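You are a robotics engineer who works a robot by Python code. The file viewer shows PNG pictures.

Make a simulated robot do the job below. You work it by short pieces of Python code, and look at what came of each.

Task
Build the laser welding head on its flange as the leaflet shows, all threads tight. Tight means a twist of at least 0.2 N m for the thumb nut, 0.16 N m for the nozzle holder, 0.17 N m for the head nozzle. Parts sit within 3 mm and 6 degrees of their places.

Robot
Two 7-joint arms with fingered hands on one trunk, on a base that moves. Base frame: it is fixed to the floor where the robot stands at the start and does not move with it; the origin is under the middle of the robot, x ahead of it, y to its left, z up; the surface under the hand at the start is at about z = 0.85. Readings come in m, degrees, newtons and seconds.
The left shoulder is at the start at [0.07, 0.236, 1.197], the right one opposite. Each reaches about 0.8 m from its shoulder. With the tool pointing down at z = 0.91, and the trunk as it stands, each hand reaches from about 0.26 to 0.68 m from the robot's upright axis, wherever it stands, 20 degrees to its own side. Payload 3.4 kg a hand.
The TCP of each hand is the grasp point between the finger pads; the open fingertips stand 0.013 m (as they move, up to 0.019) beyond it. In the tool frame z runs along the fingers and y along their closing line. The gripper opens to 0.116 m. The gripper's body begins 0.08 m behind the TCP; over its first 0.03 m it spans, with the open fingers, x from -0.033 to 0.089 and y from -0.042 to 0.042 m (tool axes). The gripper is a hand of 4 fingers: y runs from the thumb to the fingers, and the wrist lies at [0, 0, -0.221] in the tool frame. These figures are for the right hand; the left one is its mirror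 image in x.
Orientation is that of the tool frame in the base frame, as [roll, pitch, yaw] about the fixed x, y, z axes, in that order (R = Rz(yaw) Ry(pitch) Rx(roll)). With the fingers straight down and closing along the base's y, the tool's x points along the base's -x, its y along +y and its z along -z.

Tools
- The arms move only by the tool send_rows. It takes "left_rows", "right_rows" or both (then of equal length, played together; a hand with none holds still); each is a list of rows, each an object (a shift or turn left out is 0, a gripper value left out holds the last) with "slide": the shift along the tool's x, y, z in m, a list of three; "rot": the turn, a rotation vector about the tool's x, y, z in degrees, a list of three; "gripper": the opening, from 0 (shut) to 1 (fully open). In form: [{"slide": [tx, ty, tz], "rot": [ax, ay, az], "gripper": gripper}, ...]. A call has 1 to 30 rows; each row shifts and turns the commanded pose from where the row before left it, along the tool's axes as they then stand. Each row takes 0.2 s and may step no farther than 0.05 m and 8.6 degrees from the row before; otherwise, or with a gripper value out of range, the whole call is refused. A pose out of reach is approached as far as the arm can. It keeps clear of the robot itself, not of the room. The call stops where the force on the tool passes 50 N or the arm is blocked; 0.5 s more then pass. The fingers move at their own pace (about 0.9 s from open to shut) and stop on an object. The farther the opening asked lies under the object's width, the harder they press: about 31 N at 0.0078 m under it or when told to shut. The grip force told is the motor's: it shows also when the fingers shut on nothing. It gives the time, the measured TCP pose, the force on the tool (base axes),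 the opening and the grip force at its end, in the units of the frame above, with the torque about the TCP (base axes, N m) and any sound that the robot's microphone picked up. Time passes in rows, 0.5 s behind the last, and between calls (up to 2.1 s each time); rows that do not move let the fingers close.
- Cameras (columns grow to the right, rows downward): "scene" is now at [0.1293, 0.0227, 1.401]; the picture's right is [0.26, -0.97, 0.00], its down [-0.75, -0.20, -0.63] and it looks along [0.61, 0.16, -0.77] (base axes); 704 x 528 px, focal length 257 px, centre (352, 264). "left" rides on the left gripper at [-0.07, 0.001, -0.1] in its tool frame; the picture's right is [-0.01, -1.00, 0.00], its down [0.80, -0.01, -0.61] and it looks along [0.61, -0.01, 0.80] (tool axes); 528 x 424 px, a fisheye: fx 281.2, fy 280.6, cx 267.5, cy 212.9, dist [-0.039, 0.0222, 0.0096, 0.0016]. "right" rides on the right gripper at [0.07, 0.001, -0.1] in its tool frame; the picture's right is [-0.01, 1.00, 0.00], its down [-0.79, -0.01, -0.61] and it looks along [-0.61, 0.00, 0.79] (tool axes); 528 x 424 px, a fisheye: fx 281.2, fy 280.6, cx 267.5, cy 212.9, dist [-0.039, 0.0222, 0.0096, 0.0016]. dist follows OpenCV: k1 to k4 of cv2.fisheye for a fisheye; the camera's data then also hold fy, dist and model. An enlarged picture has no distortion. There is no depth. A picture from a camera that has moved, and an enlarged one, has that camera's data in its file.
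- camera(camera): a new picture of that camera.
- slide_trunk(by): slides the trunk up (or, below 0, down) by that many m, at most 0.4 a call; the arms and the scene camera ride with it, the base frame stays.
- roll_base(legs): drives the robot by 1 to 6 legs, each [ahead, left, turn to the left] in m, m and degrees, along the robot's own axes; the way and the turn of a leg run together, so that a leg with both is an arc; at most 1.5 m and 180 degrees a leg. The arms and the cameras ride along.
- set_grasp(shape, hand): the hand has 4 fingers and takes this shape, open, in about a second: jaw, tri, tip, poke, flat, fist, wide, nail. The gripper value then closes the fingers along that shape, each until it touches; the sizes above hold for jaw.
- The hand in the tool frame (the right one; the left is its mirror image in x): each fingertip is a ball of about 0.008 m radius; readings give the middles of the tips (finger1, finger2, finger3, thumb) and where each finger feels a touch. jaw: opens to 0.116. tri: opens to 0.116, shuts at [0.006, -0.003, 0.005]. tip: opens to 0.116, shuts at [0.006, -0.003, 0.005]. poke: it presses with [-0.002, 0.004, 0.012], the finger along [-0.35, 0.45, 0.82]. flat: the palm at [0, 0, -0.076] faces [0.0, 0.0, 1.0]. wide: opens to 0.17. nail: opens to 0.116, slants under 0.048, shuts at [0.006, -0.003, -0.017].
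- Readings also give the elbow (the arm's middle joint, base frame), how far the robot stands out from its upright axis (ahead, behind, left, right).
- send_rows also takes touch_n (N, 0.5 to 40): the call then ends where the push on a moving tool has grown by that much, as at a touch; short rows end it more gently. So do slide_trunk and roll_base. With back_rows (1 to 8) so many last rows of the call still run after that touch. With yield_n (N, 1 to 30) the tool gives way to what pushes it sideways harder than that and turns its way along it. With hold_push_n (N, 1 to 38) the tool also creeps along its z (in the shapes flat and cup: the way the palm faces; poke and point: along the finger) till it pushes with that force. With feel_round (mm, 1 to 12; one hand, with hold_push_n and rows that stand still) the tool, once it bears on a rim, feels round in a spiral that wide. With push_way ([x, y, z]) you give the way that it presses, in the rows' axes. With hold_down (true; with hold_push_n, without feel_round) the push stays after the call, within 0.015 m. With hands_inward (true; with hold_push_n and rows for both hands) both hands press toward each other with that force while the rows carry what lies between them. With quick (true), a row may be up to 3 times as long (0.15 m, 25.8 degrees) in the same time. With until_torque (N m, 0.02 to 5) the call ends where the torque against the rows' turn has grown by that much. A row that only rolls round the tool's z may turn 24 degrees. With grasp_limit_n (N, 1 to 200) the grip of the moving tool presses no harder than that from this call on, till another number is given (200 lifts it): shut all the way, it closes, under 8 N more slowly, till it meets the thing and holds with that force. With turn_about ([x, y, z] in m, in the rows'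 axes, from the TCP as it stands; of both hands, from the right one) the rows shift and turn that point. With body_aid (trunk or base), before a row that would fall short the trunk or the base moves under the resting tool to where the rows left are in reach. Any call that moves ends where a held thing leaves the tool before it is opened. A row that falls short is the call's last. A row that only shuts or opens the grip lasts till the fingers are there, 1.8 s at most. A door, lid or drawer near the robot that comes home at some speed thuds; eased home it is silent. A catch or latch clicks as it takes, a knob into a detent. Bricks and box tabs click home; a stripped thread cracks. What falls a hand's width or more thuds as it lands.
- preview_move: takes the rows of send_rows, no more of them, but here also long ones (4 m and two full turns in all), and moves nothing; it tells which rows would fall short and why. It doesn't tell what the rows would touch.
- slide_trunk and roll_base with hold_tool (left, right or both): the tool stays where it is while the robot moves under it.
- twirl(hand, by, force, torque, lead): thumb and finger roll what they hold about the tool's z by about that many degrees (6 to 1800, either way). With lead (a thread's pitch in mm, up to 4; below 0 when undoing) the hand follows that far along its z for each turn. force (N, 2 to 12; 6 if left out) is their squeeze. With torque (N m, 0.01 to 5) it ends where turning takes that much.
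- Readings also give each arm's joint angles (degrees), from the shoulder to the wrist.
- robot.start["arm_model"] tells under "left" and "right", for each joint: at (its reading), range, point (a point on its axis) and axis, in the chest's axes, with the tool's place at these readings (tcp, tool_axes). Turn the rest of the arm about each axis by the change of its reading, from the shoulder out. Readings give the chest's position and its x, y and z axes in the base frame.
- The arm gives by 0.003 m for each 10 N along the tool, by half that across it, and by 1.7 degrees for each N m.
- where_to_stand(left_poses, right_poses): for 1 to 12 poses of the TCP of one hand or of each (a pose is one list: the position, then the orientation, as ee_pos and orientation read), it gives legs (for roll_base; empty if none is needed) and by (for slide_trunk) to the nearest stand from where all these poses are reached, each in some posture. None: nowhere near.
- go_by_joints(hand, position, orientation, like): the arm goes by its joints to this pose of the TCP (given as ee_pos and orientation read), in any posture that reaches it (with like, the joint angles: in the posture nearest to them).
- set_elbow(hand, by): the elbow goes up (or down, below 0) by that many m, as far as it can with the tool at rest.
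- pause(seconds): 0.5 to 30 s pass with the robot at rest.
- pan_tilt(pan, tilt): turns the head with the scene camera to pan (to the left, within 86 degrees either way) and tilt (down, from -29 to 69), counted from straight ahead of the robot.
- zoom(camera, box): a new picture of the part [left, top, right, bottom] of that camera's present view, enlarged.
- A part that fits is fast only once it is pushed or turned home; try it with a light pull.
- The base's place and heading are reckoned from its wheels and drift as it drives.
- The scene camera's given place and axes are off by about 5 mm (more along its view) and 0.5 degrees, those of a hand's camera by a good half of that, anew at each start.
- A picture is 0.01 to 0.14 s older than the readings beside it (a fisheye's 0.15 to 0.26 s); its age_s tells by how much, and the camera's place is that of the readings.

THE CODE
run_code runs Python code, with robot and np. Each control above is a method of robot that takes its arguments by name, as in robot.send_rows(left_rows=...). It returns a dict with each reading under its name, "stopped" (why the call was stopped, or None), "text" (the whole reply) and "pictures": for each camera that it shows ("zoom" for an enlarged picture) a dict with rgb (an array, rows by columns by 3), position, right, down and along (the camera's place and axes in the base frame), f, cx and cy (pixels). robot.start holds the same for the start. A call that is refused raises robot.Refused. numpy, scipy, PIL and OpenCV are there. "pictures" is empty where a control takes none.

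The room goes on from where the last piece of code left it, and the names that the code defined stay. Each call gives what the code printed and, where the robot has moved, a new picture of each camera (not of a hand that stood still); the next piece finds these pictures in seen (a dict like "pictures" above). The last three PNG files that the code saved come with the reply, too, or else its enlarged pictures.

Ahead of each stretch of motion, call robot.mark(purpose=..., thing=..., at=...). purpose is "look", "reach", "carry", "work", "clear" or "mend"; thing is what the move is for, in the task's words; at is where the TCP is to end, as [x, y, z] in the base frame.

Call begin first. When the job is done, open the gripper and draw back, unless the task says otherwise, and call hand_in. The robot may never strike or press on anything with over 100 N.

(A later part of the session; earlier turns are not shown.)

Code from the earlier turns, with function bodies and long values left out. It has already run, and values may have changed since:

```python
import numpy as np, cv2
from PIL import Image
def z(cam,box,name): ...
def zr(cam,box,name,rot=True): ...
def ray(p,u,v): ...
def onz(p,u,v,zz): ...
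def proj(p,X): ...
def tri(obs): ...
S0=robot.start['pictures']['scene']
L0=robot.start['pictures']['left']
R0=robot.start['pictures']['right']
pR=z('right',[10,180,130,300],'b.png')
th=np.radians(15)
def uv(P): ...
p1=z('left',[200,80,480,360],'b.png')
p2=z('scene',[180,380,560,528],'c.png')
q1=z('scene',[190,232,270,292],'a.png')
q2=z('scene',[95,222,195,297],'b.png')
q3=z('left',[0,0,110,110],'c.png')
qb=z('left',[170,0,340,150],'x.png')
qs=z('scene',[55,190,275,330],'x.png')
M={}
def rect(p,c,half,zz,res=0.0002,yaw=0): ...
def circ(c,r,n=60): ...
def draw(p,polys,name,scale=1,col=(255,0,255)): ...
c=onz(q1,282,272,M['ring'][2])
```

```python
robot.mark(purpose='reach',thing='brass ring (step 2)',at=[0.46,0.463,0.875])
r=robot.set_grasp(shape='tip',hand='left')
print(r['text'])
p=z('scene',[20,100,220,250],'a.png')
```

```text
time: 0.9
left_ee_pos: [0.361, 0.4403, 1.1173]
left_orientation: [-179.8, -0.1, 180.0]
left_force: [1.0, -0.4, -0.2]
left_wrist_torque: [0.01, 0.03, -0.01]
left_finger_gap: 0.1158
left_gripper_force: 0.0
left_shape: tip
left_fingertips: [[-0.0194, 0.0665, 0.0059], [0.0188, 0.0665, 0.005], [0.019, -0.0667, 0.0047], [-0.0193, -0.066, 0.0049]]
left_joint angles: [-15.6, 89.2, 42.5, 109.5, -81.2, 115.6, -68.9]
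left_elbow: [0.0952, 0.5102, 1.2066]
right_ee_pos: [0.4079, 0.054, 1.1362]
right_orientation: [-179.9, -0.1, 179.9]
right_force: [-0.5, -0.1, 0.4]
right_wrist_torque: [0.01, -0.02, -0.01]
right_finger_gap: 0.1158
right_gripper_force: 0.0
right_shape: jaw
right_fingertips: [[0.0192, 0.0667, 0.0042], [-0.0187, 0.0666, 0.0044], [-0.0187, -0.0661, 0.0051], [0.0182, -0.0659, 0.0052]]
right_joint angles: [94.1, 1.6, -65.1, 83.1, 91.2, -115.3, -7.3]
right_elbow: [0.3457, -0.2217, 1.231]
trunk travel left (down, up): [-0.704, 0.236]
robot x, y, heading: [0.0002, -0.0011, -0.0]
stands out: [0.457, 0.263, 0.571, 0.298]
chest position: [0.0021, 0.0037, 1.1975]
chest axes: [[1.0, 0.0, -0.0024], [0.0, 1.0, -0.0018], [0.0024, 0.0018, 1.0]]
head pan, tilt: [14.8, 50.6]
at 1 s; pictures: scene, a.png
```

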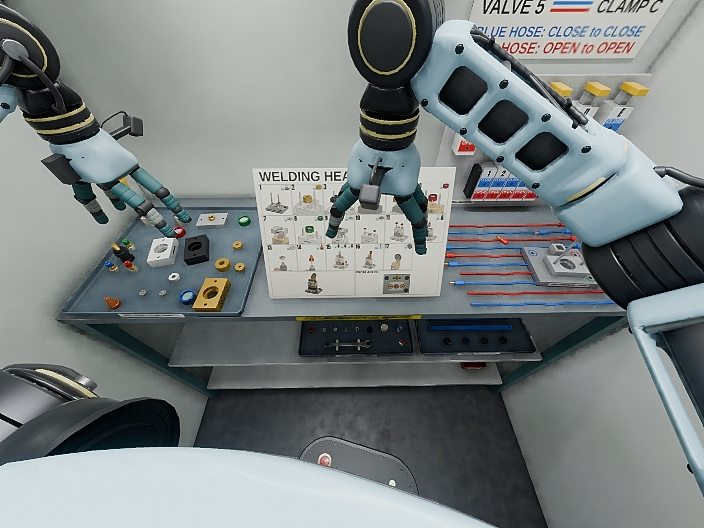

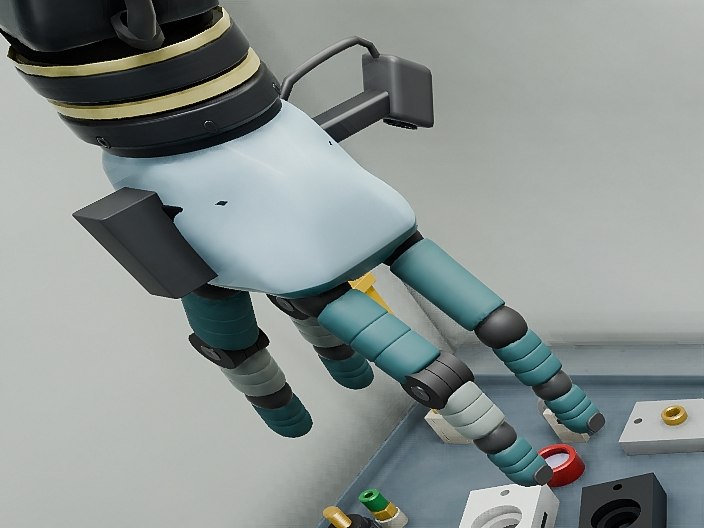

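```python
lib=r'''
import numpy as np, cv2
from PIL import Image
from scipy.spatial.transform import Rotation as Rot, Slerp
from scipy.optimize import least_squares
ST={}
def upd(r):
    ST.update({k:v for k,v in r.items() if k not in('pictures',)}); return r
def RM(o): return Rot.from_euler('xyz',o,degrees=True).as_matrix()
def EU(R): return Rot.from_matrix(R).as_euler('xyz',degrees=True)
def Rz(a): return Rot.from_euler('z',a,degrees=True).as_matrix()
def Ry(a): return Rot.from_euler('y',a,degrees=True).as_matrix()
def Rx(a): return Rot.from_euler('x',a,degrees=True).as_matrix()
DOWN=np.diag([-1.,1,-1])
def Rd(yaw): return Rz(yaw)@DOWN      # yaw 0: left camera on +x side
def pose(h='left'): return np.array(ST[h+'_ee_pos'],float),RM(ST[h+'_orientation'])
def yawof(R): return np.degrees(np.arctan2(-R[1,0],-R[0,0]))
def show(r=None,h='left'):
    r=r or ST
    p,R=pose(h)
    print('t',r['time'],'stop',r.get('stopped'),'| p',p,'yaw %.2f'%yawof(R),'z',R[:,2],'F',r[h+'_force'],'T',r[h+'_wrist_torque'],'gap',r[h+'_finger_gap'],'gf',r[h+'_gripper_force'])
    print('   q',r[h+'_joint angles'],'elb',r[h+'_elbow'],'base',r['robot x, y, heading'],'chest z',r['chest position'][2])
    known=('time','left_','right_','trunk travel','robot x','stands','chest','head')
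    for l in r['text'].split('\n'):
        if not l.startswith(known) or 'touch' in l.split(':')[0] or 'mean' in l.split(':')[0]: print('   >',l)
def mkrows(way,h='left',v=0.04,w=8.0,grip=None,start=None,ease=True,n=None,blend=True):
    """way: list of (p,R); smooth path through them"""
    p0,R0=start if start is not None else pose(h)
    P=[p0]+[np.array(a,float) for a,b in way]; Rs=[R0]+[b for a,b in way]
    L=[0]
    for i in range(1,len(P)):
        L.append(L[-1]+max(np.linalg.norm(P[i]-P[i-1])/v,np.degrees(Rot.from_matrix(Rs[i-1].T@Rs[i]).magnitude())/w,1e-6))
    L=np.array(L); T=L[-1]
    if n is None: n=int(np.ceil(T))+(2 if ease and T>2 else 0)
    n=max(n,1)
    wt=np.ones(n)
    if ease and n>=5: wt[0]=wt[-1]=0.35; wt[1]=wt[-2]=0.75
    s=np.concatenate([[0],np.cumsum(wt)/wt.sum()*T]); s[-1]=T
    sl=Slerp(L,Rot.from_matrix(Rs))
    PP=np.stack([np.interp(s,L,[q[k] for q in P]) for k in range(3)],1)
    if blend and len(way)>1 and n>3:
        Q=PP.copy(); Q[1:-1]=0.25*PP[:-2]+0.5*PP[1:-1]+0.25*PP[2:]; PP=Q
    RR=sl(np.clip(s,0,T)).as_matrix()
    rows=[]
    for i in range(n):
        row={'slide':(RR[i].T@(PP[i+1]-PP[i])).tolist(),'rot':np.degrees(Rot.from_matrix(RR[i].T@RR[i+1]).as_rotvec()).tolist()}
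        if grip is not None: row['gripper']=float(grip)
        rows.append(row)
    return rows
def send(rows,h='left',quiet=False,**kw):
    for i in range(0,len(rows),30):
        r=upd(robot.send_rows(**{h+'_rows':rows[i:i+30]},**kw))
        if r.get('stopped'): break
    if not quiet: show(r,h)
    return r
def go(way,h='left',v=0.04,w=8.0,grip=None,n=None,ease=True,quiet=False,still=0,**kw):
    rows=mkrows(way,h,v,w,grip,n=n,ease=ease)+[{} for _ in range(still)]
    return send(rows,h,quiet,**kw)
def fk(q,h='left'):
    m=robot.start['arm_model'][h]
    R=np.eye(3);t=np.zeros(3);pts=[]
    for i in range(7):
        pt=np.array(m['point'][i]);pts.append(R@pt+t)
        Ri=Rot.from_rotvec(np.array(m['axis'][i])/np.linalg.norm(m['axis'][i])*np.radians(q[i]-m['at'][i])).as_matrix()
        t=t+R@(pt-Ri@pt);R=R@Ri
    return R@np.array(m['tcp'])+t,R@np.array(m['tool_axes']).T,np.array(pts)
def ik(p,R,q0,h='left',elbow=None,we=0.05):
    m=robot.start['arm_model'][h];rg=np.array(m['range'],float)
    def f(q):
        a,b,pts=fk(q,h)
        e=[(a-p)*10,Rot.from_matrix(R.T@b).as_rotvec()*2,(q-q0)*1e-5]
        if elbow is not None: e.append((pts[3]-elbow)*we)
        return np.concatenate(e)
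    s=least_squares(f,np.clip(q0,rg[:,0]+.1,rg[:,1]-.1),bounds=(rg[:,0],rg[:,1]))
    a,b,pts=fk(s.x,h)
    return s.x,np.linalg.norm(a-p),np.degrees(Rot.from_matrix(R.T@b).magnitude()),pts
'''
open('lib1.py','w').write(lib); exec(lib)
upd(r)
def xy(u,v,zz=0): return np.array([u*np.cos(th)-v*np.sin(th),u*np.sin(th)+v*np.cos(th),zz])
def test(bu,bv,hd,cz,P,yaw,h='left',q0=None,elb=None):
    B=xy(bu,bv,cz); Rb=Rz(hd)
    p=Rb.T@(P-B); R=Rb.T@Rd(yaw)
    q0=np.array(ST[h+'_joint angles']) if q0 is None else np.array(q0,float)
    if elb is None: elb=np.array([0.15,0.3 if h=='left' else -0.3,-0.3])
    q,e,ea,pts=ik(p,R,q0,h,elb)
    print(np.round(q),'err %.4f %.1f'%(e,ea),'elbow uv',uv(Rb@pts[3]+B))
FL=np.array([0.676,-0.408,0.9])
for cz in (1.2,1.3,1.4):
  print('cz',cz)
  for zz in (0.9,1.08):
    for yaw in (10,-80,100):
        test(0.11,-0.33,-10,cz,np.array([FL[0],FL[1],zz]),yaw)
print('tray')
for cz in (1.2,1.3):
  for (u,v) in ((0.78,0.6),(0.76,0.3),(0.45,0.57),(0.56,0.62),(0.46,0.32)):
    test(0.11,0.27,-10,cz,xy(u,v,0.88),10)
```

```text
cz 1.2
[-66. 147.  54. 111. -81.  41.   1.] err 0.0998 21.4 elbow uv [ 0.5309 -0.1254  1.2844]
[-66. 147.  54. 111. -81.  41. -89.] err 0.0998 21.4 elbow uv [ 0.5309 -0.1254  1.2844]
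[-66. 147.  54. 111. -81.  41.  91.] err 0.0998 21.4 elbow uv [ 0.5309 -0.1254  1.2845]
[-66. 147.  78. 103. -72.  68.  -2.] err 0.0641 19.1 elbow uv [ 0.5273 -0.1282  1.2956]
[-66. 147.  78. 103. -72.  68. -92.] err 0.0641 19.1 elbow uv [ 0.5273 -0.1282  1.2956]
[-66. 147.  78. 103. -72.  68.  88.] err 0.0641 19.1 elbow uv [ 0.5273 -0.1282  1.2956]
cz 1.3
[-66. 147.  42. 114. -88.  29.   4.] err 0.1488 23.1 elbow uv [ 0.5321 -0.1224  1.3797]
[-66. 147.  42. 114. -88.  29. -86.] err 0.1488 23.2 elbow uv [ 0.5321 -0.1224  1.3797]
[-66. 147.  42. 114. -88.  29.  94.] err 0.1488 23.1 elbow uv [ 0.5321 -0.1224  1.3797]
[-66. 147.  64. 108. -76.  53.  -1.] err 0.0761 19.7 elbow uv [ 0.5295 -0.1272  1.3892]
[-66. 147.  64. 108. -76.  53. -91.] err 0.0761 19.8 elbow uv [ 0.5295 -0.1272  1.3892]
[-66. 147.  64. 108. -76.  53.  89.] err 0.0761 19.8 elbow uv [ 0.5295 -0.1272  1.3892]
cz 1.4
[-66. 147.  33. 116. -96.  20.   9.] err 0.2147 23.7 elbow uv [ 0.5328 -0.1194  1.4764]
[-66. 147.  33. 116. -96.  20. -81.] err 0.2147 23.7 elbow uv [ 0.5328 -0.1194  1.4764]
[  47.  -20.  -42.   22. -160.   71.   56.] err 0.0000 0.0 elbow uv [ 0.4029 -0.3317  1.2471]
[-66. 147.  51. 112. -82.  39.   1.] err 0.1079 21.8 elbow uv [ 0.5312 -0.1248  1.4834]
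[-66. 147.  51. 112. -82.  39. -89.] err 0.1080 21.8 elbow uv [ 0.5312 -0.1248  1.4834]
[-66. 147.  51. 112. -82.  39.  91.] err 0.1079 21.8 elbow uv [ 0.5312 -0.1248  1.4834]
tray
[  39.   37.   17.   54. -164.  104. -104.] err 0.0000 0.0 elbow uv [0.4839 0.5449 1.0543]
[-66. 147.  29.  76. -52.  49. -51.] err 0.0188 4.7 elbow uv [0.5331 0.4822 1.2749]
[ -41.   15.   49.  144. -137.  115.  -85.] err 0.0000 0.0 elbow uv [0.1671 0.6006 0.9921]
[ -24.   32.   46.  118. -136.  115.  -89.] err 0.0000 0.0 elbow uv [0.2759 0.6324 0.9918]
[ -66.  124.   41.  140. -103.   62.   11.] err 0.0000 0.0 elbow uv [0.508  0.5819 1.25  ]
[  40.   36.   14.   36. -164.   86. -106.] err 0.0000 0.0 elbow uv [0.4867 0.5344 1.1521]
[  44.   12.  -10.   48. -164.   90.  -71.] err 0.0000 0.0 elbow uv [0.4792 0.416  1.1264]
[ -29.   -7.   45.  131. -164.  105. -109.] err 0.0000 0.0 elbow uv [0.1601 0.4906 1.0512]
[ -11.   11.   46.  107. -164.  107. -111.] err 0.0000 0.0 elbow uv [0.2752 0.5324 1.0372]
[ -14.   25.  -20.  128. -162.  105.  -39.] err 0.0000 0.0 elbow uv [0.2843 0.5636 1.049 ]
at 1 s; pictures: none, as the robot has not moved
```

```python
rng=np.random.default_rng(0)
def test(bu,bv,hd,cz,P,yaw,h='left',sw=(0,20,40,60),q0=None):
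    B=xy(bu,bv,cz); Rb=Rz(hd)
    p=Rb.T@(P-B); R=Rb.T@Rd(yaw)
    sg=1 if h=='left' else -1
    S=np.array([0.067,0.234*sg,0]);W=p+[0,0,0.221]
    d=np.linalg.norm(W-S);n=(W-S)/d
    a=(0.275**2-0.305**2+d*d)/(2*d); rr=np.sqrt(max(0.275**2-a*a,0))
    out=np.cross([0,0,1],n)*sg;out/=np.linalg.norm(out);dn=np.cross(n,out)*(-sg)
    if dn[2]>0: dn=-dn
    for s in sw:
        E=S+a*n+rr*(out*np.cos(np.radians(s))+dn*np.sin(np.radians(s)))
        q,e,ea,pts=ik(p,R,np.array([50,20,60,70,-90,90,-50.]) if q0 is None else q0,h,E,we=0.3)
        print('  d %.3f sw'%d,s,np.round(q),'err %.4f %.1f'%(e,ea),'elbow uv',uv(Rb@pts[3]+B))
for cz in (1.2,1.3):
  for zz in (0.9,1.08):
    print('flange cz',cz,zz)
    test(0.11,-0.36,-10,cz,np.array([FL[0],FL[1],zz]),10,sw=(0,30,60))
for cz in (1.25,):
  for (u,v,bv) in ((0.78,0.6,0.25),(0.76,0.3,0),(0.45,0.57,0),(0.56,0.62,0.05),(0.46,0.32,-0.15)):
    print('tray',u,v,bv)
    test(0.11,bv,-10,cz,xy(u,v,0.88),10,sw=(0,30,60))
# leaflet top
pl=z('right',[440,230,528,330],'a.png')
print('leaflet corners', tri([(S0,253,168),(R0,514,292)]), tri([(S0,270,298),(R0,430,95)]),tri([(S0,441,296),(R0,168,155)]))
r=robot.preview_move(left_rows=mkrows([([0.46,0.463,0.97],Rd(0))]));print(r['text'])
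```

```text
flange cz 1.2 0.9
  d 0.488 sw 0 [ 82.  11. -94.  77. -96.  83.  -4.] err 0.0000 0.0 elbow uv [ 0.5265 -0.2678  1.1633]
  d 0.488 sw 30 [  63.    8.  -68.   77. -120.   99.   -9.] err 0.0000 0.0 elbow uv [ 0.5018 -0.2697  1.0861]
  d 0.488 sw 60 [  47.   -3.  -44.   77. -148.  112.  -22.] err 0.0000 0.0 elbow uv [ 0.4495 -0.2952  1.0297]
flange cz 1.2 1.08
  d 0.492 sw 0 [ 99.  11. -84.  76. -83. 100.  -4.] err 0.0000 0.0 elbow uv [ 0.5243 -0.27    1.2469]
  d 0.492 sw 30 [  83.    6.  -61.   76. -105.  115.   -5.] err 0.0000 0.0 elbow uv [ 0.5191 -0.2908  1.18  ]
  d 0.492 sw 60 [  83.    6.  -61.   76. -105.  115.   -5.] err 0.0001 0.0 elbow uv [ 0.519  -0.2908  1.1799]
flange cz 1.3 0.9
  d 0.513 sw 0 [  73.    7. -100.   67. -101.   73.   -7.] err 0.0000 0.0 elbow uv [ 0.5094 -0.2818  1.2163]
  d 0.513 sw 30 [  56.    6.  -73.   67. -126.   87.  -13.] err 0.0000 0.0 elbow uv [ 0.4809 -0.2732  1.1533]
  d 0.513 sw 60 [  41.   -2.  -48.   67. -152.   97.  -25.] err 0.0000 0.0 elbow uv [ 0.4307 -0.2877  1.1074]
flange cz 1.3 1.08
  d 0.481 sw 0 [ 90.  12. -90.  79. -90.  90.  -3.] err 0.0000 0.0 elbow uv [ 0.5303 -0.2646  1.3004]
  d 0.481 sw 30 [  70.    8.  -64.   79. -115.  108.   -7.] err 0.0000 0.0 elbow uv [ 0.5125 -0.2774  1.2197]
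  d 0.481 sw 60 [  62.    3.  -53.   79. -127.  115.  -11.] err 0.0000 0.0 elbow uv [ 0.4935 -0.2908  1.1889]
tray 0.78 0.6 0.25
  d 0.557 sw 0 [ 56.  63. -65.  44. -96.  76. -92.] err 0.0000 0.0 elbow uv [0.4856 0.5885 1.1795]
  d 0.557 sw 30 [  41.   55.  -24.   44. -124.   85.  -95.] err 0.0000 0.0 elbow uv [0.4789 0.5748 1.1411]
  d 0.557 sw 60 [  38.   43.    5.   44. -151.   93. -103.] err 0.0000 0.0 elbow uv [0.4805 0.5445 1.1131]
tray 0.76 0.3 0
  d 0.526 sw 0 [ 51.  67. -62.  61. -98.  76. -78.] err 0.0000 0.0 elbow uv [0.4711 0.3572 1.1801]
  d 0.526 sw 30 [  30.   55.  -18.   61. -124.   89.  -84.] err 0.0000 0.0 elbow uv [0.4581 0.337  1.1217]
  d 0.526 sw 60 [  28.   39.    9.   61. -151.   99.  -94.] err 0.0000 0.0 elbow uv [0.4562 0.2906 1.079 ]
tray 0.45 0.57 0
  d 0.452 sw 0 [ -66.   37.   66.   89. -109.   81. -118.] err 0.0000 0.0 elbow uv [0.186  0.4285 1.1577]
  d 0.452 sw 30 [ -48.   31.   70.   89. -125.   94. -125.] err 0.0000 0.0 elbow uv [0.1974 0.3996 1.0965]
  d 0.452 sw 60 [ -24.   25.   79.   89. -150.  107. -140.] err 0.0000 0.0 elbow uv [0.2483 0.3517 1.0341]
tray 0.56 0.62 0.05
  d 0.506 sw 0 [ -61.   60.   54.   70. -100.   76. -114.] err 0.0000 0.0 elbow uv [0.2919 0.4986 1.1805]
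  d 0.506 sw 30 [ -35.   50.   56.   70. -124.   91. -120.] err 0.0000 0.0 elbow uv [0.2947 0.4705 1.1132]
  d 0.506 sw 60 [ -13.   41.   65.   70. -151.  102. -132.] err 0.0000 0.0 elbow uv [0.3269 0.4273 1.0639]
tray 0.46 0.32 -0.15
  d 0.375 sw 0 [ -66.   32.   61.  111. -115.   83. -100.] err 0.0000 0.0 elbow uv [0.1638 0.266  1.1486]
  d 0.375 sw 30 [ -49.   24.   63.  111. -127.   97. -108.] err 0.0000 0.0 elbow uv [0.1699 0.2281 1.0838]
  d 0.375 sw 60 [ -24.   13.   70.  111. -150.  112. -126.] err 0.0000 0.0 elbow uv [0.2194 0.1568 1.01  ]
leaflet corners (array([0.5626, 0.3545, 1.1073]), [0.0003, 0.0003]) (array([0.4115, 0.312 , 0.8379]), [0.0013, 0.0013]) (array([ 0.5142, -0.1024,  0.8587]), [0.0016, 0.0016])
every row is in reach
left fingertips at the last pose, as now bent (base frame): [[0.479, 0.528, 0.967], [0.441, 0.528, 0.967], [0.44, 0.396, 0.967], [0.478, 0.396, 0.967]]
at 1 s; pictures: scene, a.png
```

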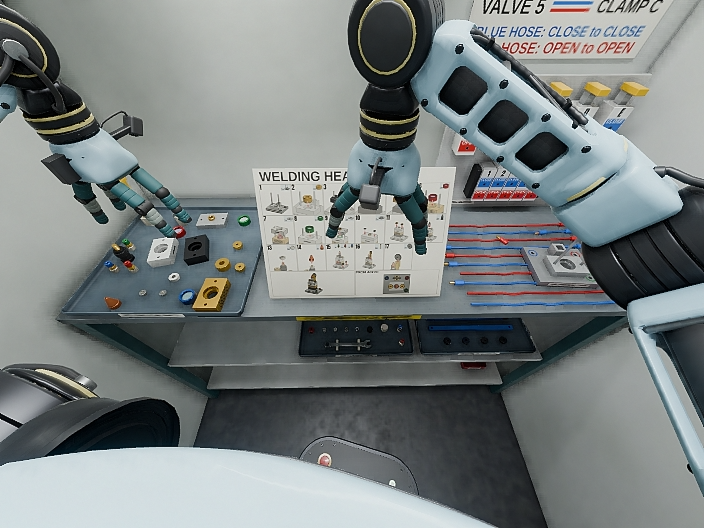

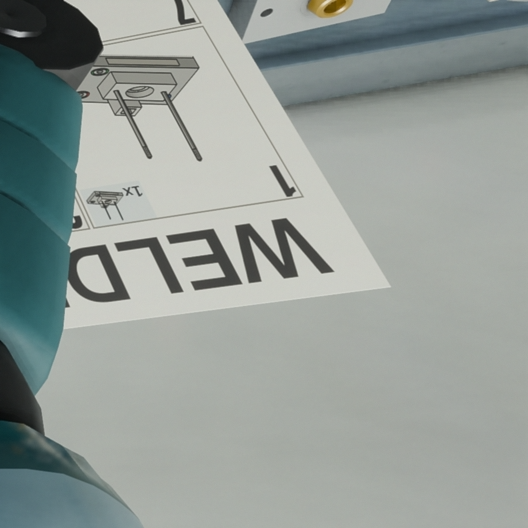

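```python
print('right cabinet floor pts',uv(onz(p1,470,157,0)),uv(onz(p1,392,173,0)))
print('left cabinet floor pts',uv(onz(p1,73,238,0)),uv(onz(p1,134,228,0)),uv(onz(p1,150,243,0)))
for zz in (0.1,0.2,0.3,0.4,0.5,0.6): print(zz,uv(onz(p2,50,269,zz)),uv(onz(p2,597,261,zz)),'|',uv(onz(p2,670,216,zz)))
for q in ([0,3,0,30,0,-30,0],[-10,3,0,40,0,-30,0],[-10,3,0,40,0,30,0],[-10,3,0,40,90,0,0]):
    a,b,pts=fk(q,'right');print(q,a+[0,0,1.197],EU(b),pts[3]+[0,0,1.197])
rr=mkrows([([0.33,-0.22,1.0],Rd(0)),([0.2,-0.26,0.47],Rd(0))],'right',v=0.045)
print(len(rr)); r=robot.preview_move(right_rows=rr);print(r['text'])
```

```text
right cabinet floor pts [-0.3003 -0.7702  0.    ] [-0.2983 -0.5171  0.    ]
left cabinet floor pts [-0.2868  0.6889  0.    ] [-0.3007  0.4368  0.    ] [-0.3905  0.3889  0.    ]
0.1 [0.444  0.6655 0.1   ] [ 0.4587 -0.7259  0.1   ] | [ 0.572  -0.9664  0.1   ]
0.2 [0.42   0.6134 0.2   ] [ 0.4335 -0.671   0.2   ] | [ 0.5381 -0.893   0.2   ]
0.3 [0.3959 0.5614 0.3   ] [ 0.4083 -0.6161  0.3   ] | [ 0.5042 -0.8196  0.3   ]
0.4 [0.3718 0.5094 0.4   ] [ 0.3831 -0.5612  0.4   ] | [ 0.4703 -0.7462  0.4   ]
0.5 [0.3477 0.4573 0.5   ] [ 0.3579 -0.5063  0.5   ] | [ 0.4363 -0.6729  0.5   ]
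0.6 [0.3236 0.4053 0.6   ] [ 0.3327 -0.4514  0.6   ] | [ 0.4024 -0.5995  0.6   ]
[0, 3, 0, 30, 0, -30, 0] [ 0.2246 -0.2773  0.426 ] [179.8686   2.9001  89.9884] [ 0.0965 -0.2521  0.9237]
[-10, 3, 0, 40, 0, -30, 0] [ 0.1768 -0.2758  0.425 ] [179.8811   2.8558  90.5099] [ 0.0487 -0.2521  0.9227]
[-10, 3, 0, 40, 0, 30, 0] [ 0.3683 -0.2685  0.5359] [119.881    2.8551  90.5074] [ 0.0487 -0.2521  0.9227]
[-10, 3, 0, 40, 90, 0, 0] [ 0.2875 -0.2732  0.4548] [176.7054 -30.0774   2.1641] [ 0.0487 -0.2521  0.9227]
22
every row is in reach
right fingertips at the last pose, as now bent (base frame): [[0.182, -0.196, 0.465], [0.22, -0.196, 0.465], [0.22, -0.328, 0.465], [0.182, -0.328, 0.465]]
at 1 s; pictures: scene
```

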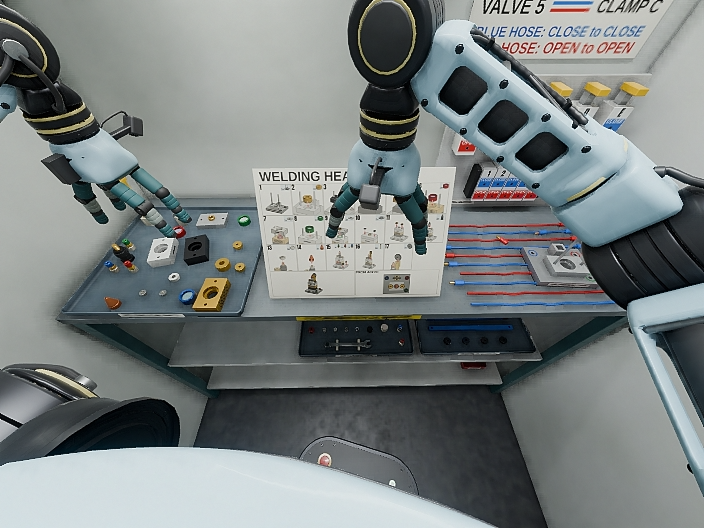

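```python
q0=np.array(ST['right_joint angles']);q1=np.array([-12,0,0,44,0,-32,0.])
for s in np.linspace(0,1,11):
    a,b,pts=fk(q0+s*(q1-q0),'right');print(round(s,1),uv(a+[0,0,1.197]),a+[0,0,1.197],'wrist',uv(pts[5]+[0,0,1.197]),b[:,2])
```

```text
0.0 [ 0.4023 -0.0577  1.1386] [0.4035 0.0483 1.1386] wrist [ 0.4014 -0.0578  1.36  ] [ 0.0036  0.0016 -1.    ]
0.1 [ 0.4476 -0.0401  1.1077] [0.4428 0.0771 1.1077] wrist [ 0.4406 -0.0904  1.3232] [-0.0279  0.2277 -0.9733]
0.2 [ 0.494  -0.0382  1.0677] [0.4871 0.091  1.0677] wrist [ 0.4746 -0.1256  1.2702] [-0.017   0.4044 -0.9144]
0.3 [ 0.535  -0.0525  1.0122] [0.5304 0.0877 1.0122] wrist [ 0.4982 -0.1612  1.2016] [ 0.0334  0.5174 -0.8551]
0.4 [ 0.5616 -0.081   0.938 ] [0.5634 0.0671 0.938 ] wrist [ 0.5067 -0.1952  1.1195] [ 0.1061  0.5624 -0.8201]
0.5 [ 0.5645 -0.1191  0.8465] [0.5761 0.0311 0.8465] wrist [ 0.4958 -0.2253  1.0282] [ 0.176   0.5439 -0.8205]
0.6 [ 0.5363 -0.1611  0.7443] [ 0.5598 -0.0168  0.7443] wrist [ 0.4623 -0.2498  0.9331] [ 0.2196  0.4735 -0.853 ]
0.7 [ 0.4737 -0.2017  0.641 ] [ 0.5097 -0.0722  0.641 ] wrist [ 0.4052 -0.2675  0.841 ] [ 0.2221  0.3674 -0.9032]
0.8 [ 0.3776 -0.236   0.5478] [ 0.4258 -0.1302  0.5478] wrist [ 0.325  -0.2776  0.7588] [ 0.1808  0.2429 -0.9531]
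0.9 [ 0.2533 -0.2608  0.4748] [ 0.3122 -0.1864  0.4748] wrist [ 0.2247 -0.2799  0.6935] [ 0.1032  0.1165 -0.9878]
1.0 [ 0.1093 -0.2746  0.4295] [ 0.1767 -0.2369  0.4295] wrist [ 0.1088 -0.2748  0.6509] [ 0.0023  0.0017 -1.    ]
at 1 s; pictures: none, as the robot has not moved
```

```python
rr=mkrows([([0.30,-0.19,0.97],Rd(-20)),([0.18,-0.235,0.44],Rd(-90))],'right',v=0.042)
n=len(rr)
lr=mkrows([([0.46,0.463,0.945],Rd(-75))],'left',n=n,grip=0.45)
r=robot.preview_move(left_rows=lr,right_rows=rr);print(n,r['text'])
if 'every row is in reach' in r['text']:
    robot.mark(purpose='reach',thing='brass ring (step 2)',at=[0.46,0.463,0.945])
    r=upd(robot.send_rows(left_rows=lr,right_rows=rr));print(r['text'])
```

```text
23 right hand would fall short: row 10 (row 10: joint 4 at its end (1 is at the shoulder); short by 0.038 m and 5.0 degrees; another posture of the arm reaches the last pose; with body_aid the robot looks for a place from which the rows are in reach)
left fingertips at the last pose, as now bent (base frame): [[0.528, 0.461, 0.943], [0.518, 0.498, 0.943], [0.391, 0.464, 0.942], [0.401, 0.427, 0.942]]
right fingertips at the last pose, as now bent (base frame): [[0.247, -0.217, 0.435], [0.247, -0.255, 0.435], [0.115, -0.255, 0.435], [0.115, -0.217, 0.435]]
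at 1 s; pictures: scene
```

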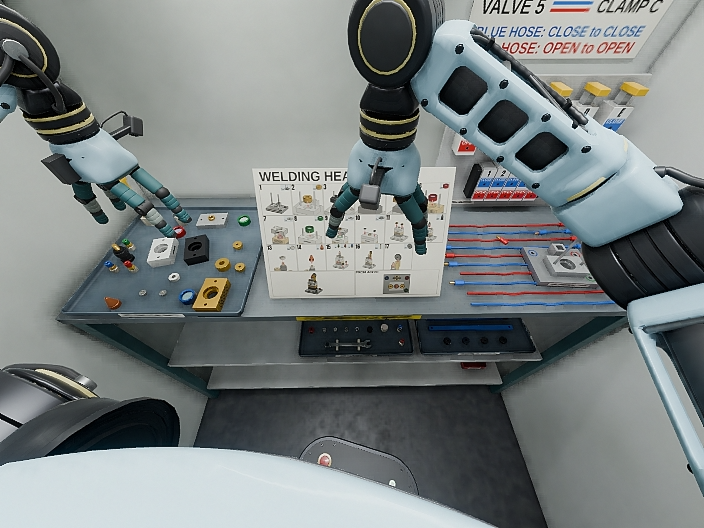

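```python
rr=mkrows([([0.355,-0.18,0.98],Rd(-15)),([0.31,-0.225,0.78],Rd(-40)),([0.18,-0.235,0.44],Rd(-90))],'right',v=0.042)
n=len(rr)
lr=mkrows([([0.46,0.463,0.945],Rd(-75))],'left',n=n,grip=0.45)
r=robot.preview_move(left_rows=lr,right_rows=rr);print(n,r['text'])
if 'every row is in reach' in r['text']:
    robot.mark(purpose='reach',thing='brass ring (step 2)',at=[0.46,0.463,0.945])
    r=upd(robot.send_rows(left_rows=lr,right_rows=rr));print(r['text'])
```

```text
23 every row is in reach
left fingertips at the last pose, as now bent (base frame): [[0.528, 0.461, 0.943], [0.518, 0.498, 0.943], [0.391, 0.464, 0.942], [0.401, 0.427, 0.942]]
right fingertips at the last pose, as now bent (base frame): [[0.247, -0.217, 0.435], [0.247, -0.255, 0.435], [0.115, -0.255, 0.434], [0.115, -0.217, 0.435]]
time: 6.9
left_ee_pos: [0.459, 0.4621, 0.946]
left_orientation: [-179.9, 0.1, 105.1]
left_force: [-0.4, -0.7, -0.7]
left_wrist_torque: [-0.02, -0.01, -0.01]
left_finger_gap: 0.0524
left_gripper_force: 0.1
left_shape: tip
left_fingertips: [[-0.0197, 0.0343, 0.0038], [0.0186, 0.0345, 0.0035], [0.0187, -0.0348, 0.0048], [-0.0194, -0.0334, 0.0051]]
left_joint angles: [-46.0, 110.3, 29.7, 90.2, -75.5, 72.2, -154.3]
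left_elbow: [0.1699, 0.4865, 1.2555]
right_ee_pos: [0.1817, -0.2368, 0.4418]
right_orientation: [179.9, -0.2, 90.1]
right_force: [0.1, 1.5, -0.5]
right_wrist_torque: [0.04, 0.0, 0.03]
right_finger_gap: 0.1158
right_gripper_force: 0.1
right_shape: jaw
right_fingertips: [[0.0192, 0.0667, 0.0042], [-0.0187, 0.0666, 0.0044], [-0.0187, -0.0661, 0.0051], [0.0182, -0.0659, 0.0052]]
right_joint angles: [14.8, 27.0, -97.1, 51.4, 27.0, -25.2, 71.5]
right_elbow: [0.1313, -0.3342, 0.9441]
left joints allow a turn about the tool's z of: [10.0, -350.0]
right joints allow a turn about the tool's z of: [190.0, -290.0]
trunk travel left (down, up): [-0.704, 0.236]
robot x, y, heading: [0.0002, -0.0011, -0.0]
stands out: [0.529, 0.263, 0.554, 0.399]
chest position: [0.0014, 0.0011, 1.1978]
chest axes: [[1.0, 0.0, -0.0016], [0.0, 1.0, -0.0009], [0.0016, 0.0009, 1.0]]
head pan, tilt: [14.8, 50.6]
at 7 s; pictures: scene, right, left
```

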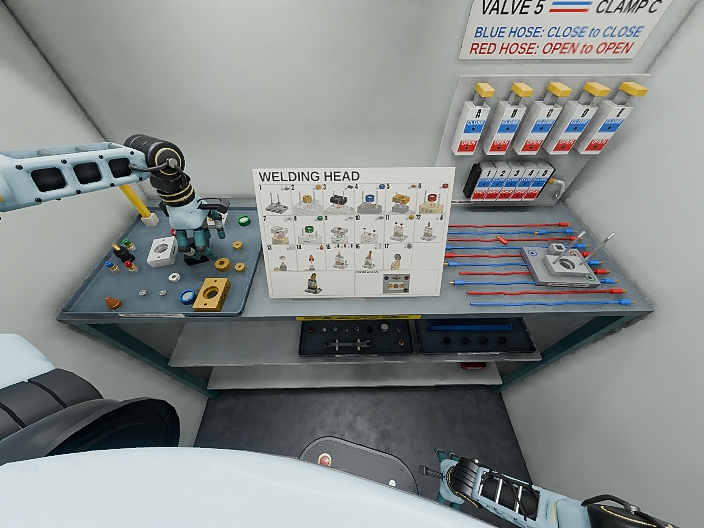

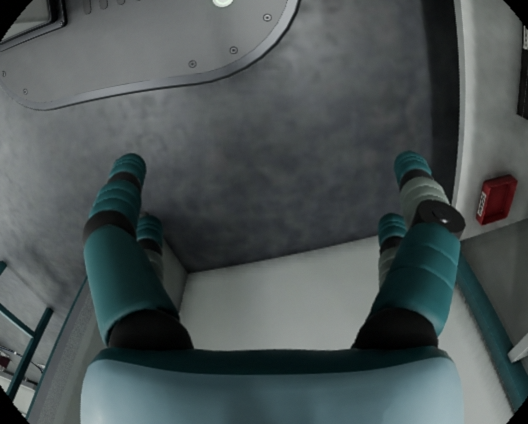

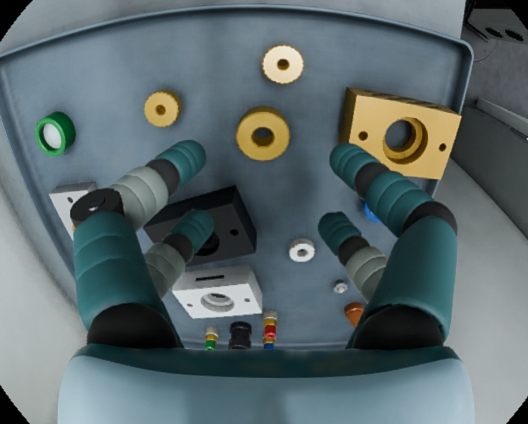

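```python
f1=z('scene',[515,218,625,300],'a.png')
l1=z('left',[215,85,311,181],'b.png')
s1=z('scene',[145,160,255,282],'c.png')
print(l1['position'],l1['f'],l1['cx'],l1['cy'],l1['along'])
```

```text
[0.4758 0.3947 1.0461] 1362.9 288.6 683.4 [-0.163   0.5852 -0.7944]
at 7 s; pictures: a.png, b.png, c.png
```

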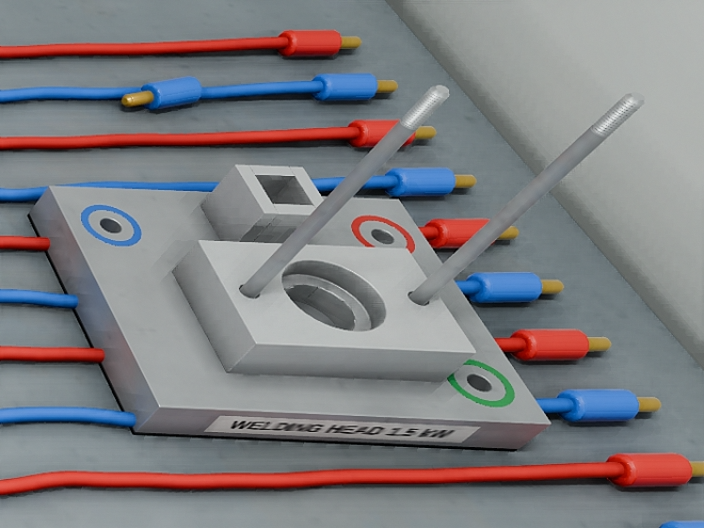

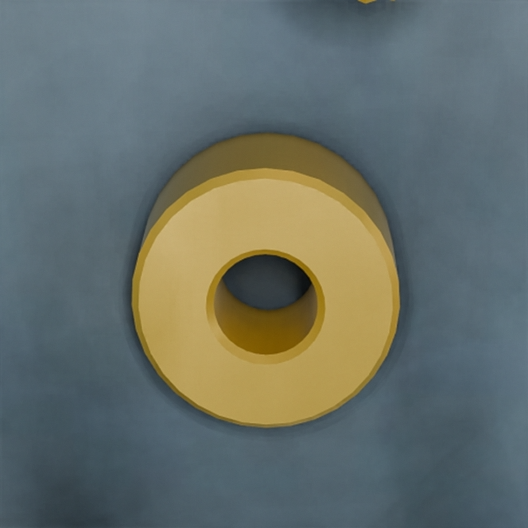

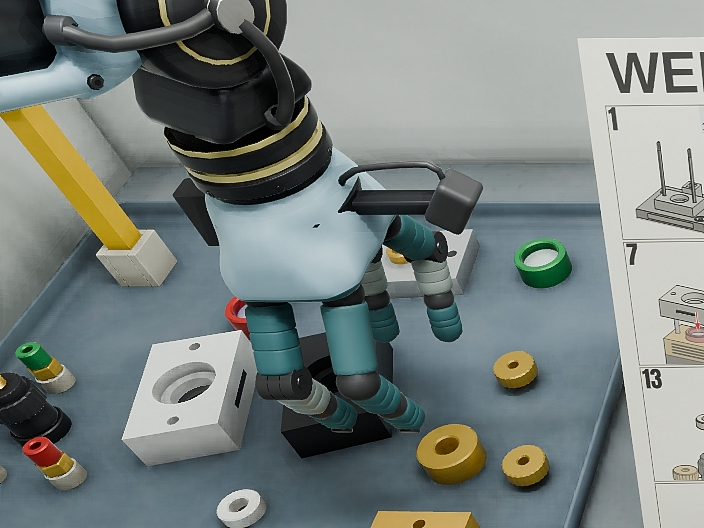

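```python
z('scene',[318,180,428,250],'a.png');z('scene',[372,262,422,298],'b.png');z('scene',[290,266,338,298],'c.png');
```

```text
at 7 s; pictures: a.png, b.png, c.png
```

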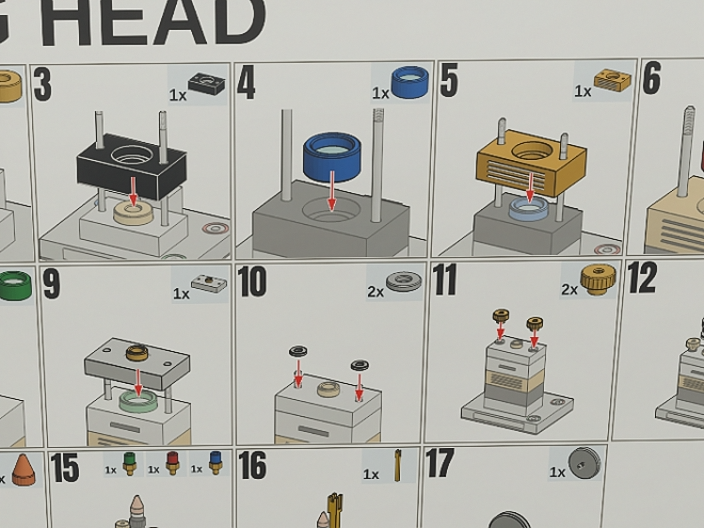

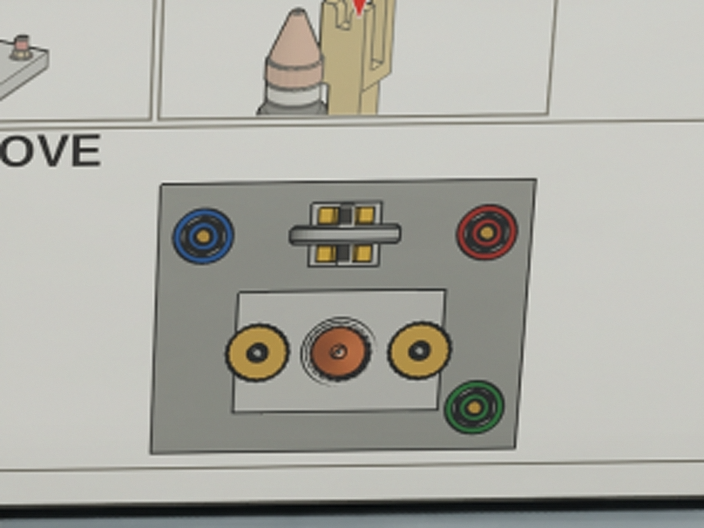

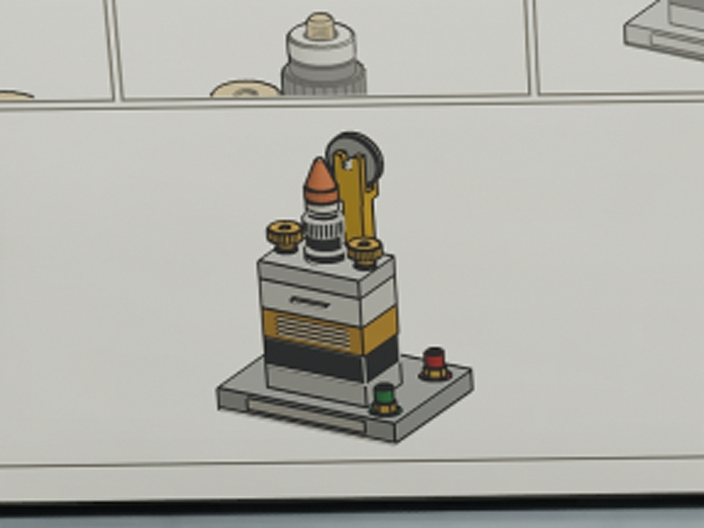

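```python
def vert(p,P,u,v):
    o,d=ray(p,u,v); t=((P-o)[:2]@d[:2])/(d[:2]@d[:2]); X=o+t*d; return X, np.linalg.norm((X-P)[:2])
zb=0.888
A=onz(f1,250,291,zb);B=onz(f1,419,297,zb);print(A,B,np.linalg.norm(A-B))
print(vert(f1,A,441,92),vert(f1,B,635,100))
C=(A+B)/2
cs=[onz(f1,*q,zb) for q in ((198,240),(405,247),(476,352),(256,344))];print(np.array(cs),[np.linalg.norm(cs[i]-cs[i-1]) for i in range(4)])
print('boss h',vert(f1,cs[3],227,372))
draw(f1,[circ(C,0.018),circ(C-[0,0,0.008],0.018),circ(C-[0,0,0.008],0.013)],'a.png',2)
print('ring',tri([(l1,266,307),(qb,252,73)]),tri([(l1,266,307),(s1,447,445)]))
X=tri([(l1,266,307),(s1,447,445)])[0]
c=onz(l1,266,307,X[2])
draw(l1,[circ(c,0.016),circ(c-[0,0,0.001],0.017),circ(c-[0,0,0.016],0.017)],'b.png')
p,R=pose()
def box(p,R,lo,hi):
    out=[]
    for zz in (lo[2],hi[2]):
        out.append(p+np.array([[lo[0],lo[1],zz],[hi[0],lo[1],zz],[hi[0],hi[1],zz],[lo[0],hi[1],zz],[lo[0],lo[1],zz]])@R.T)
    return out
tips=[circ(p+R@np.array(t),0.008) for t in ST['left_fingertips']]
draw(s1,box(p,R,(-.033,-.042,-.123),(.033,.042,-.08))+tips,'c.png',2)
```

```text
[ 0.6711 -0.3767  0.888 ] [ 0.6852 -0.442   0.888 ] 0.06673912492038578
(array([ 0.6711, -0.3768,  0.9985]), np.float64(7.497525895174838e-05)) (array([ 0.6849, -0.4422,  0.9978]), np.float64(0.0003374682477880282))
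[[ 0.6956 -0.362   0.888 ]
 [ 0.7134 -0.4441  0.888 ]
 [ 0.6599 -0.4555  0.888 ]
 [ 0.6421 -0.3729  0.888 ]] [np.float64(0.05461740266916996), np.float64(0.08394968624643033), np.float64(0.0547034064534717), np.float64(0.08455842064271461)]
boss h (array([ 0.6422, -0.3727,  0.8693]), np.float64(0.00023373635453834965))
ring (array([0.4608, 0.4621, 0.8757]), [0.0006, 0.0006]) (array([0.4595, 0.4627, 0.8773]), [0.0017, 0.0017])
at 7 s; pictures: a.png, b.png, c.png
```

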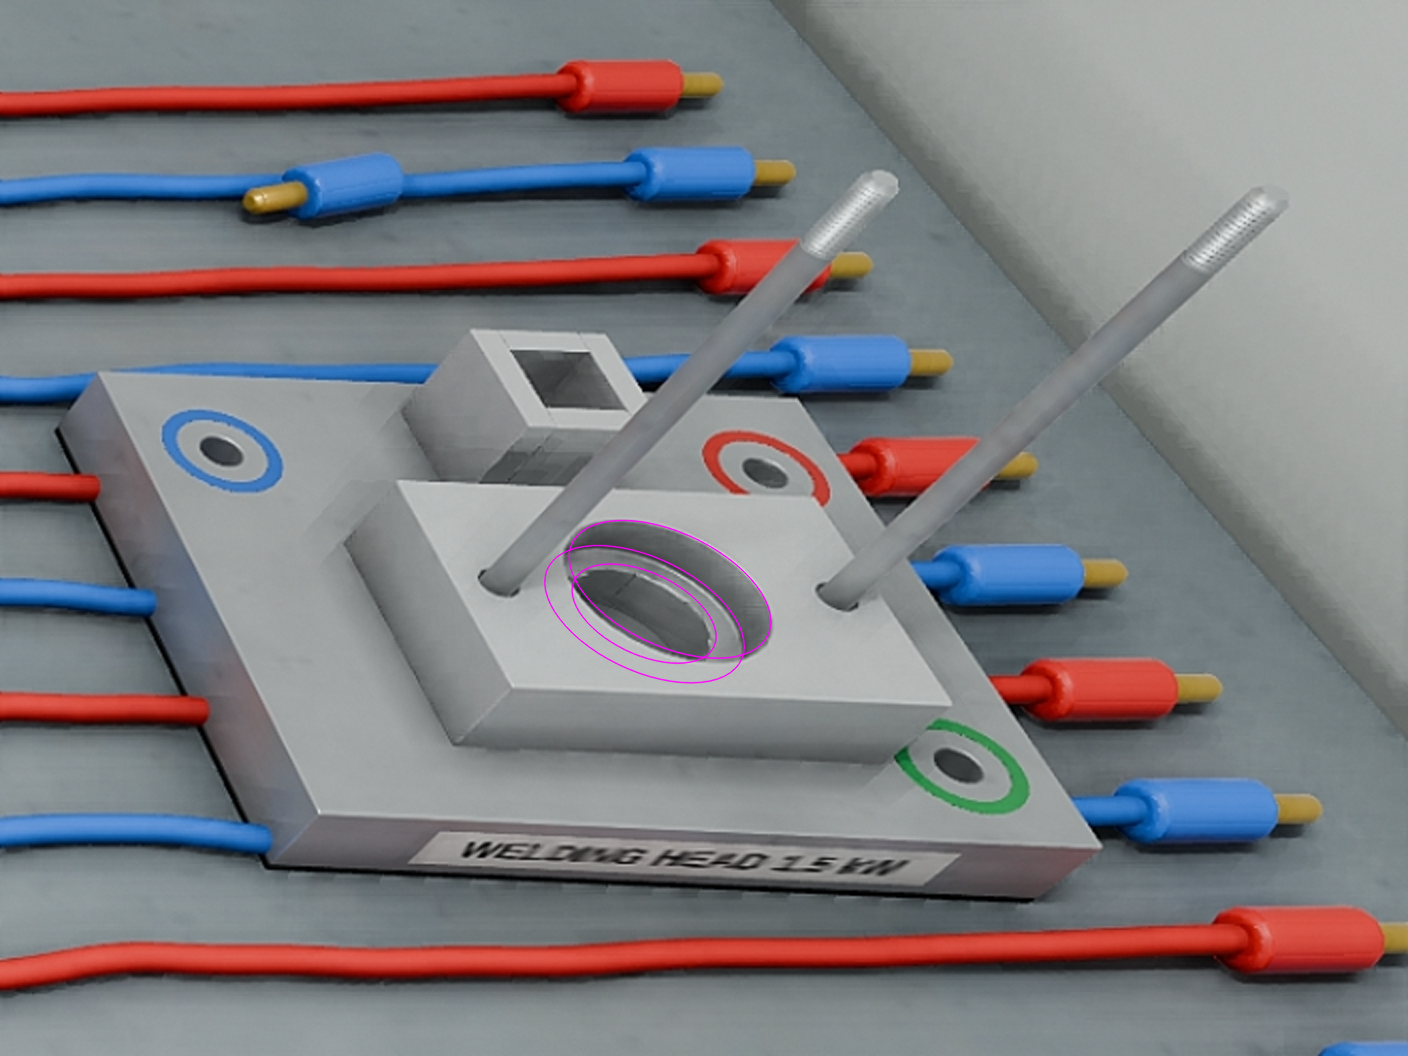

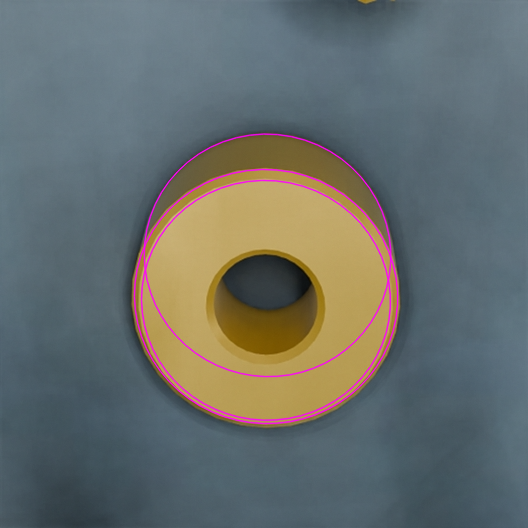

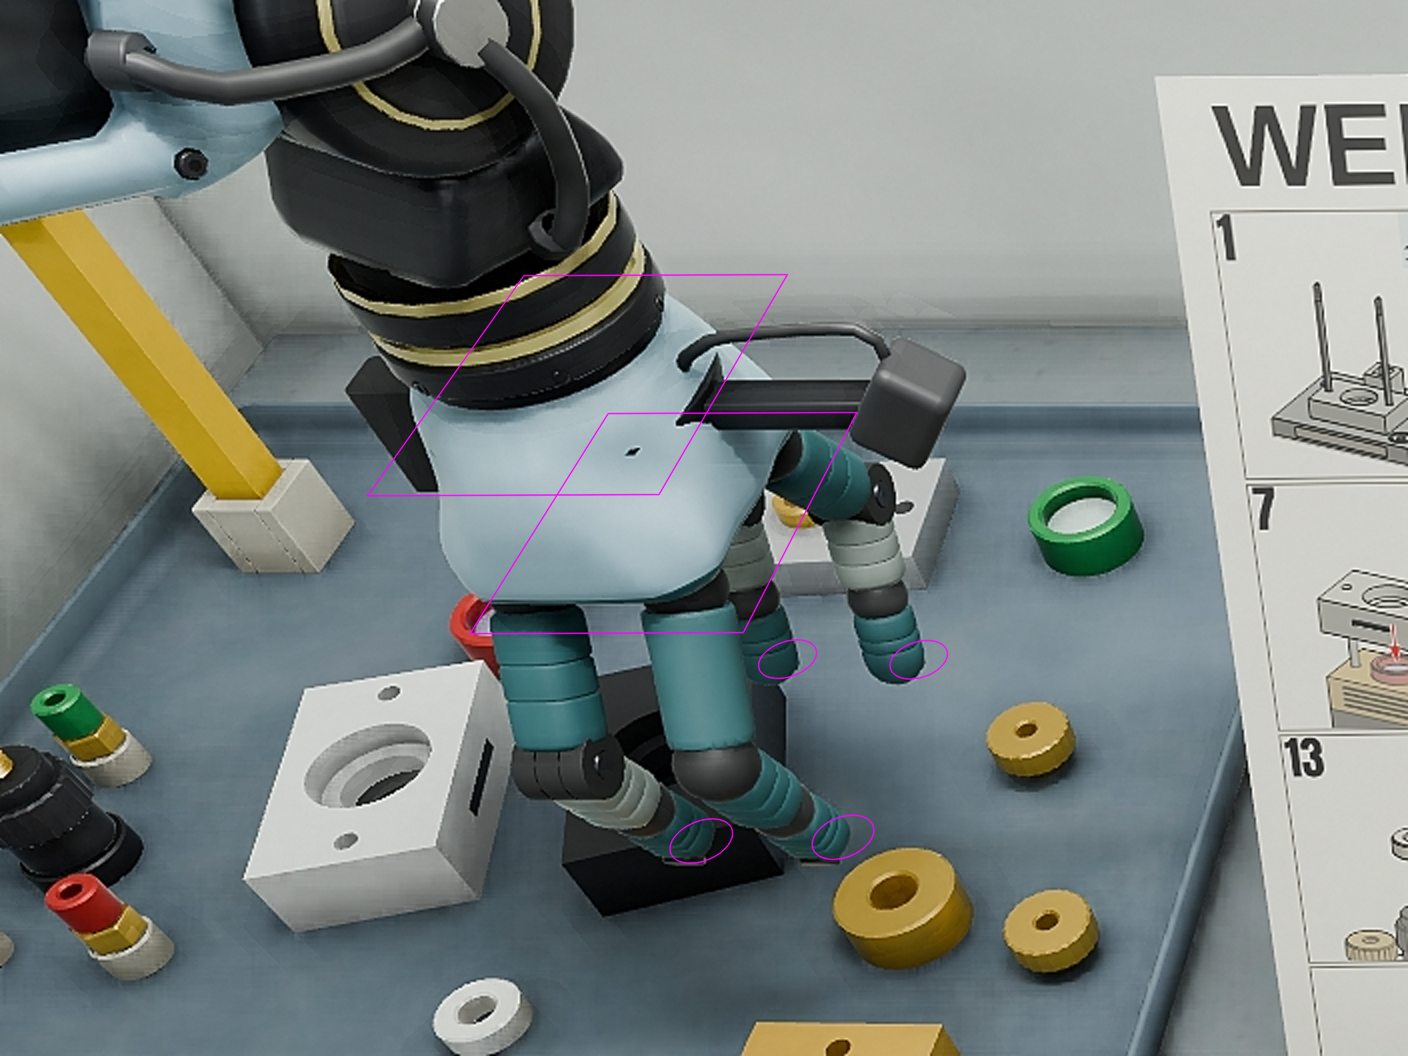

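```python
def sph(p,c,r,n=60):
    d=c-p['position'];d=d/np.linalg.norm(d);a=np.cross(d,[0.3,0.2,1]);a/=np.linalg.norm(a);b=np.cross(d,a)
    t=np.linspace(0,2*np.pi,n);return c+r*(np.outer(np.cos(t),a)+np.outer(np.sin(t),b))
l2=z('left',[150,120,390,280],'x.png')
p,R=pose()
print('cam in tool',R.T@(l2['position']-p),R.T@l2['right'],R.T@l2['down'],R.T@l2['along'])
T=[np.array(t) for t in ([-.019,.0342,.005],[.019,.0342,.005],[.019,-.0342,.005],[-.019,-.0342,.005])]
draw(l2,[sph(l2,p+R@t,0.008) for t in T],'a.png',2)
l3=z('left',[330,70,480,200],'b.png')
l4=z('left',[130,180,370,350],'c.png')
```

```text
cam in tool [-0.0696 -0.0015 -0.1   ] [-0.0085 -1.      0.0021] [ 0.7932 -0.0079 -0.6089] [ 0.6088 -0.0035  0.7933]
at 7 s; pictures: a.png, b.png, c.png
```

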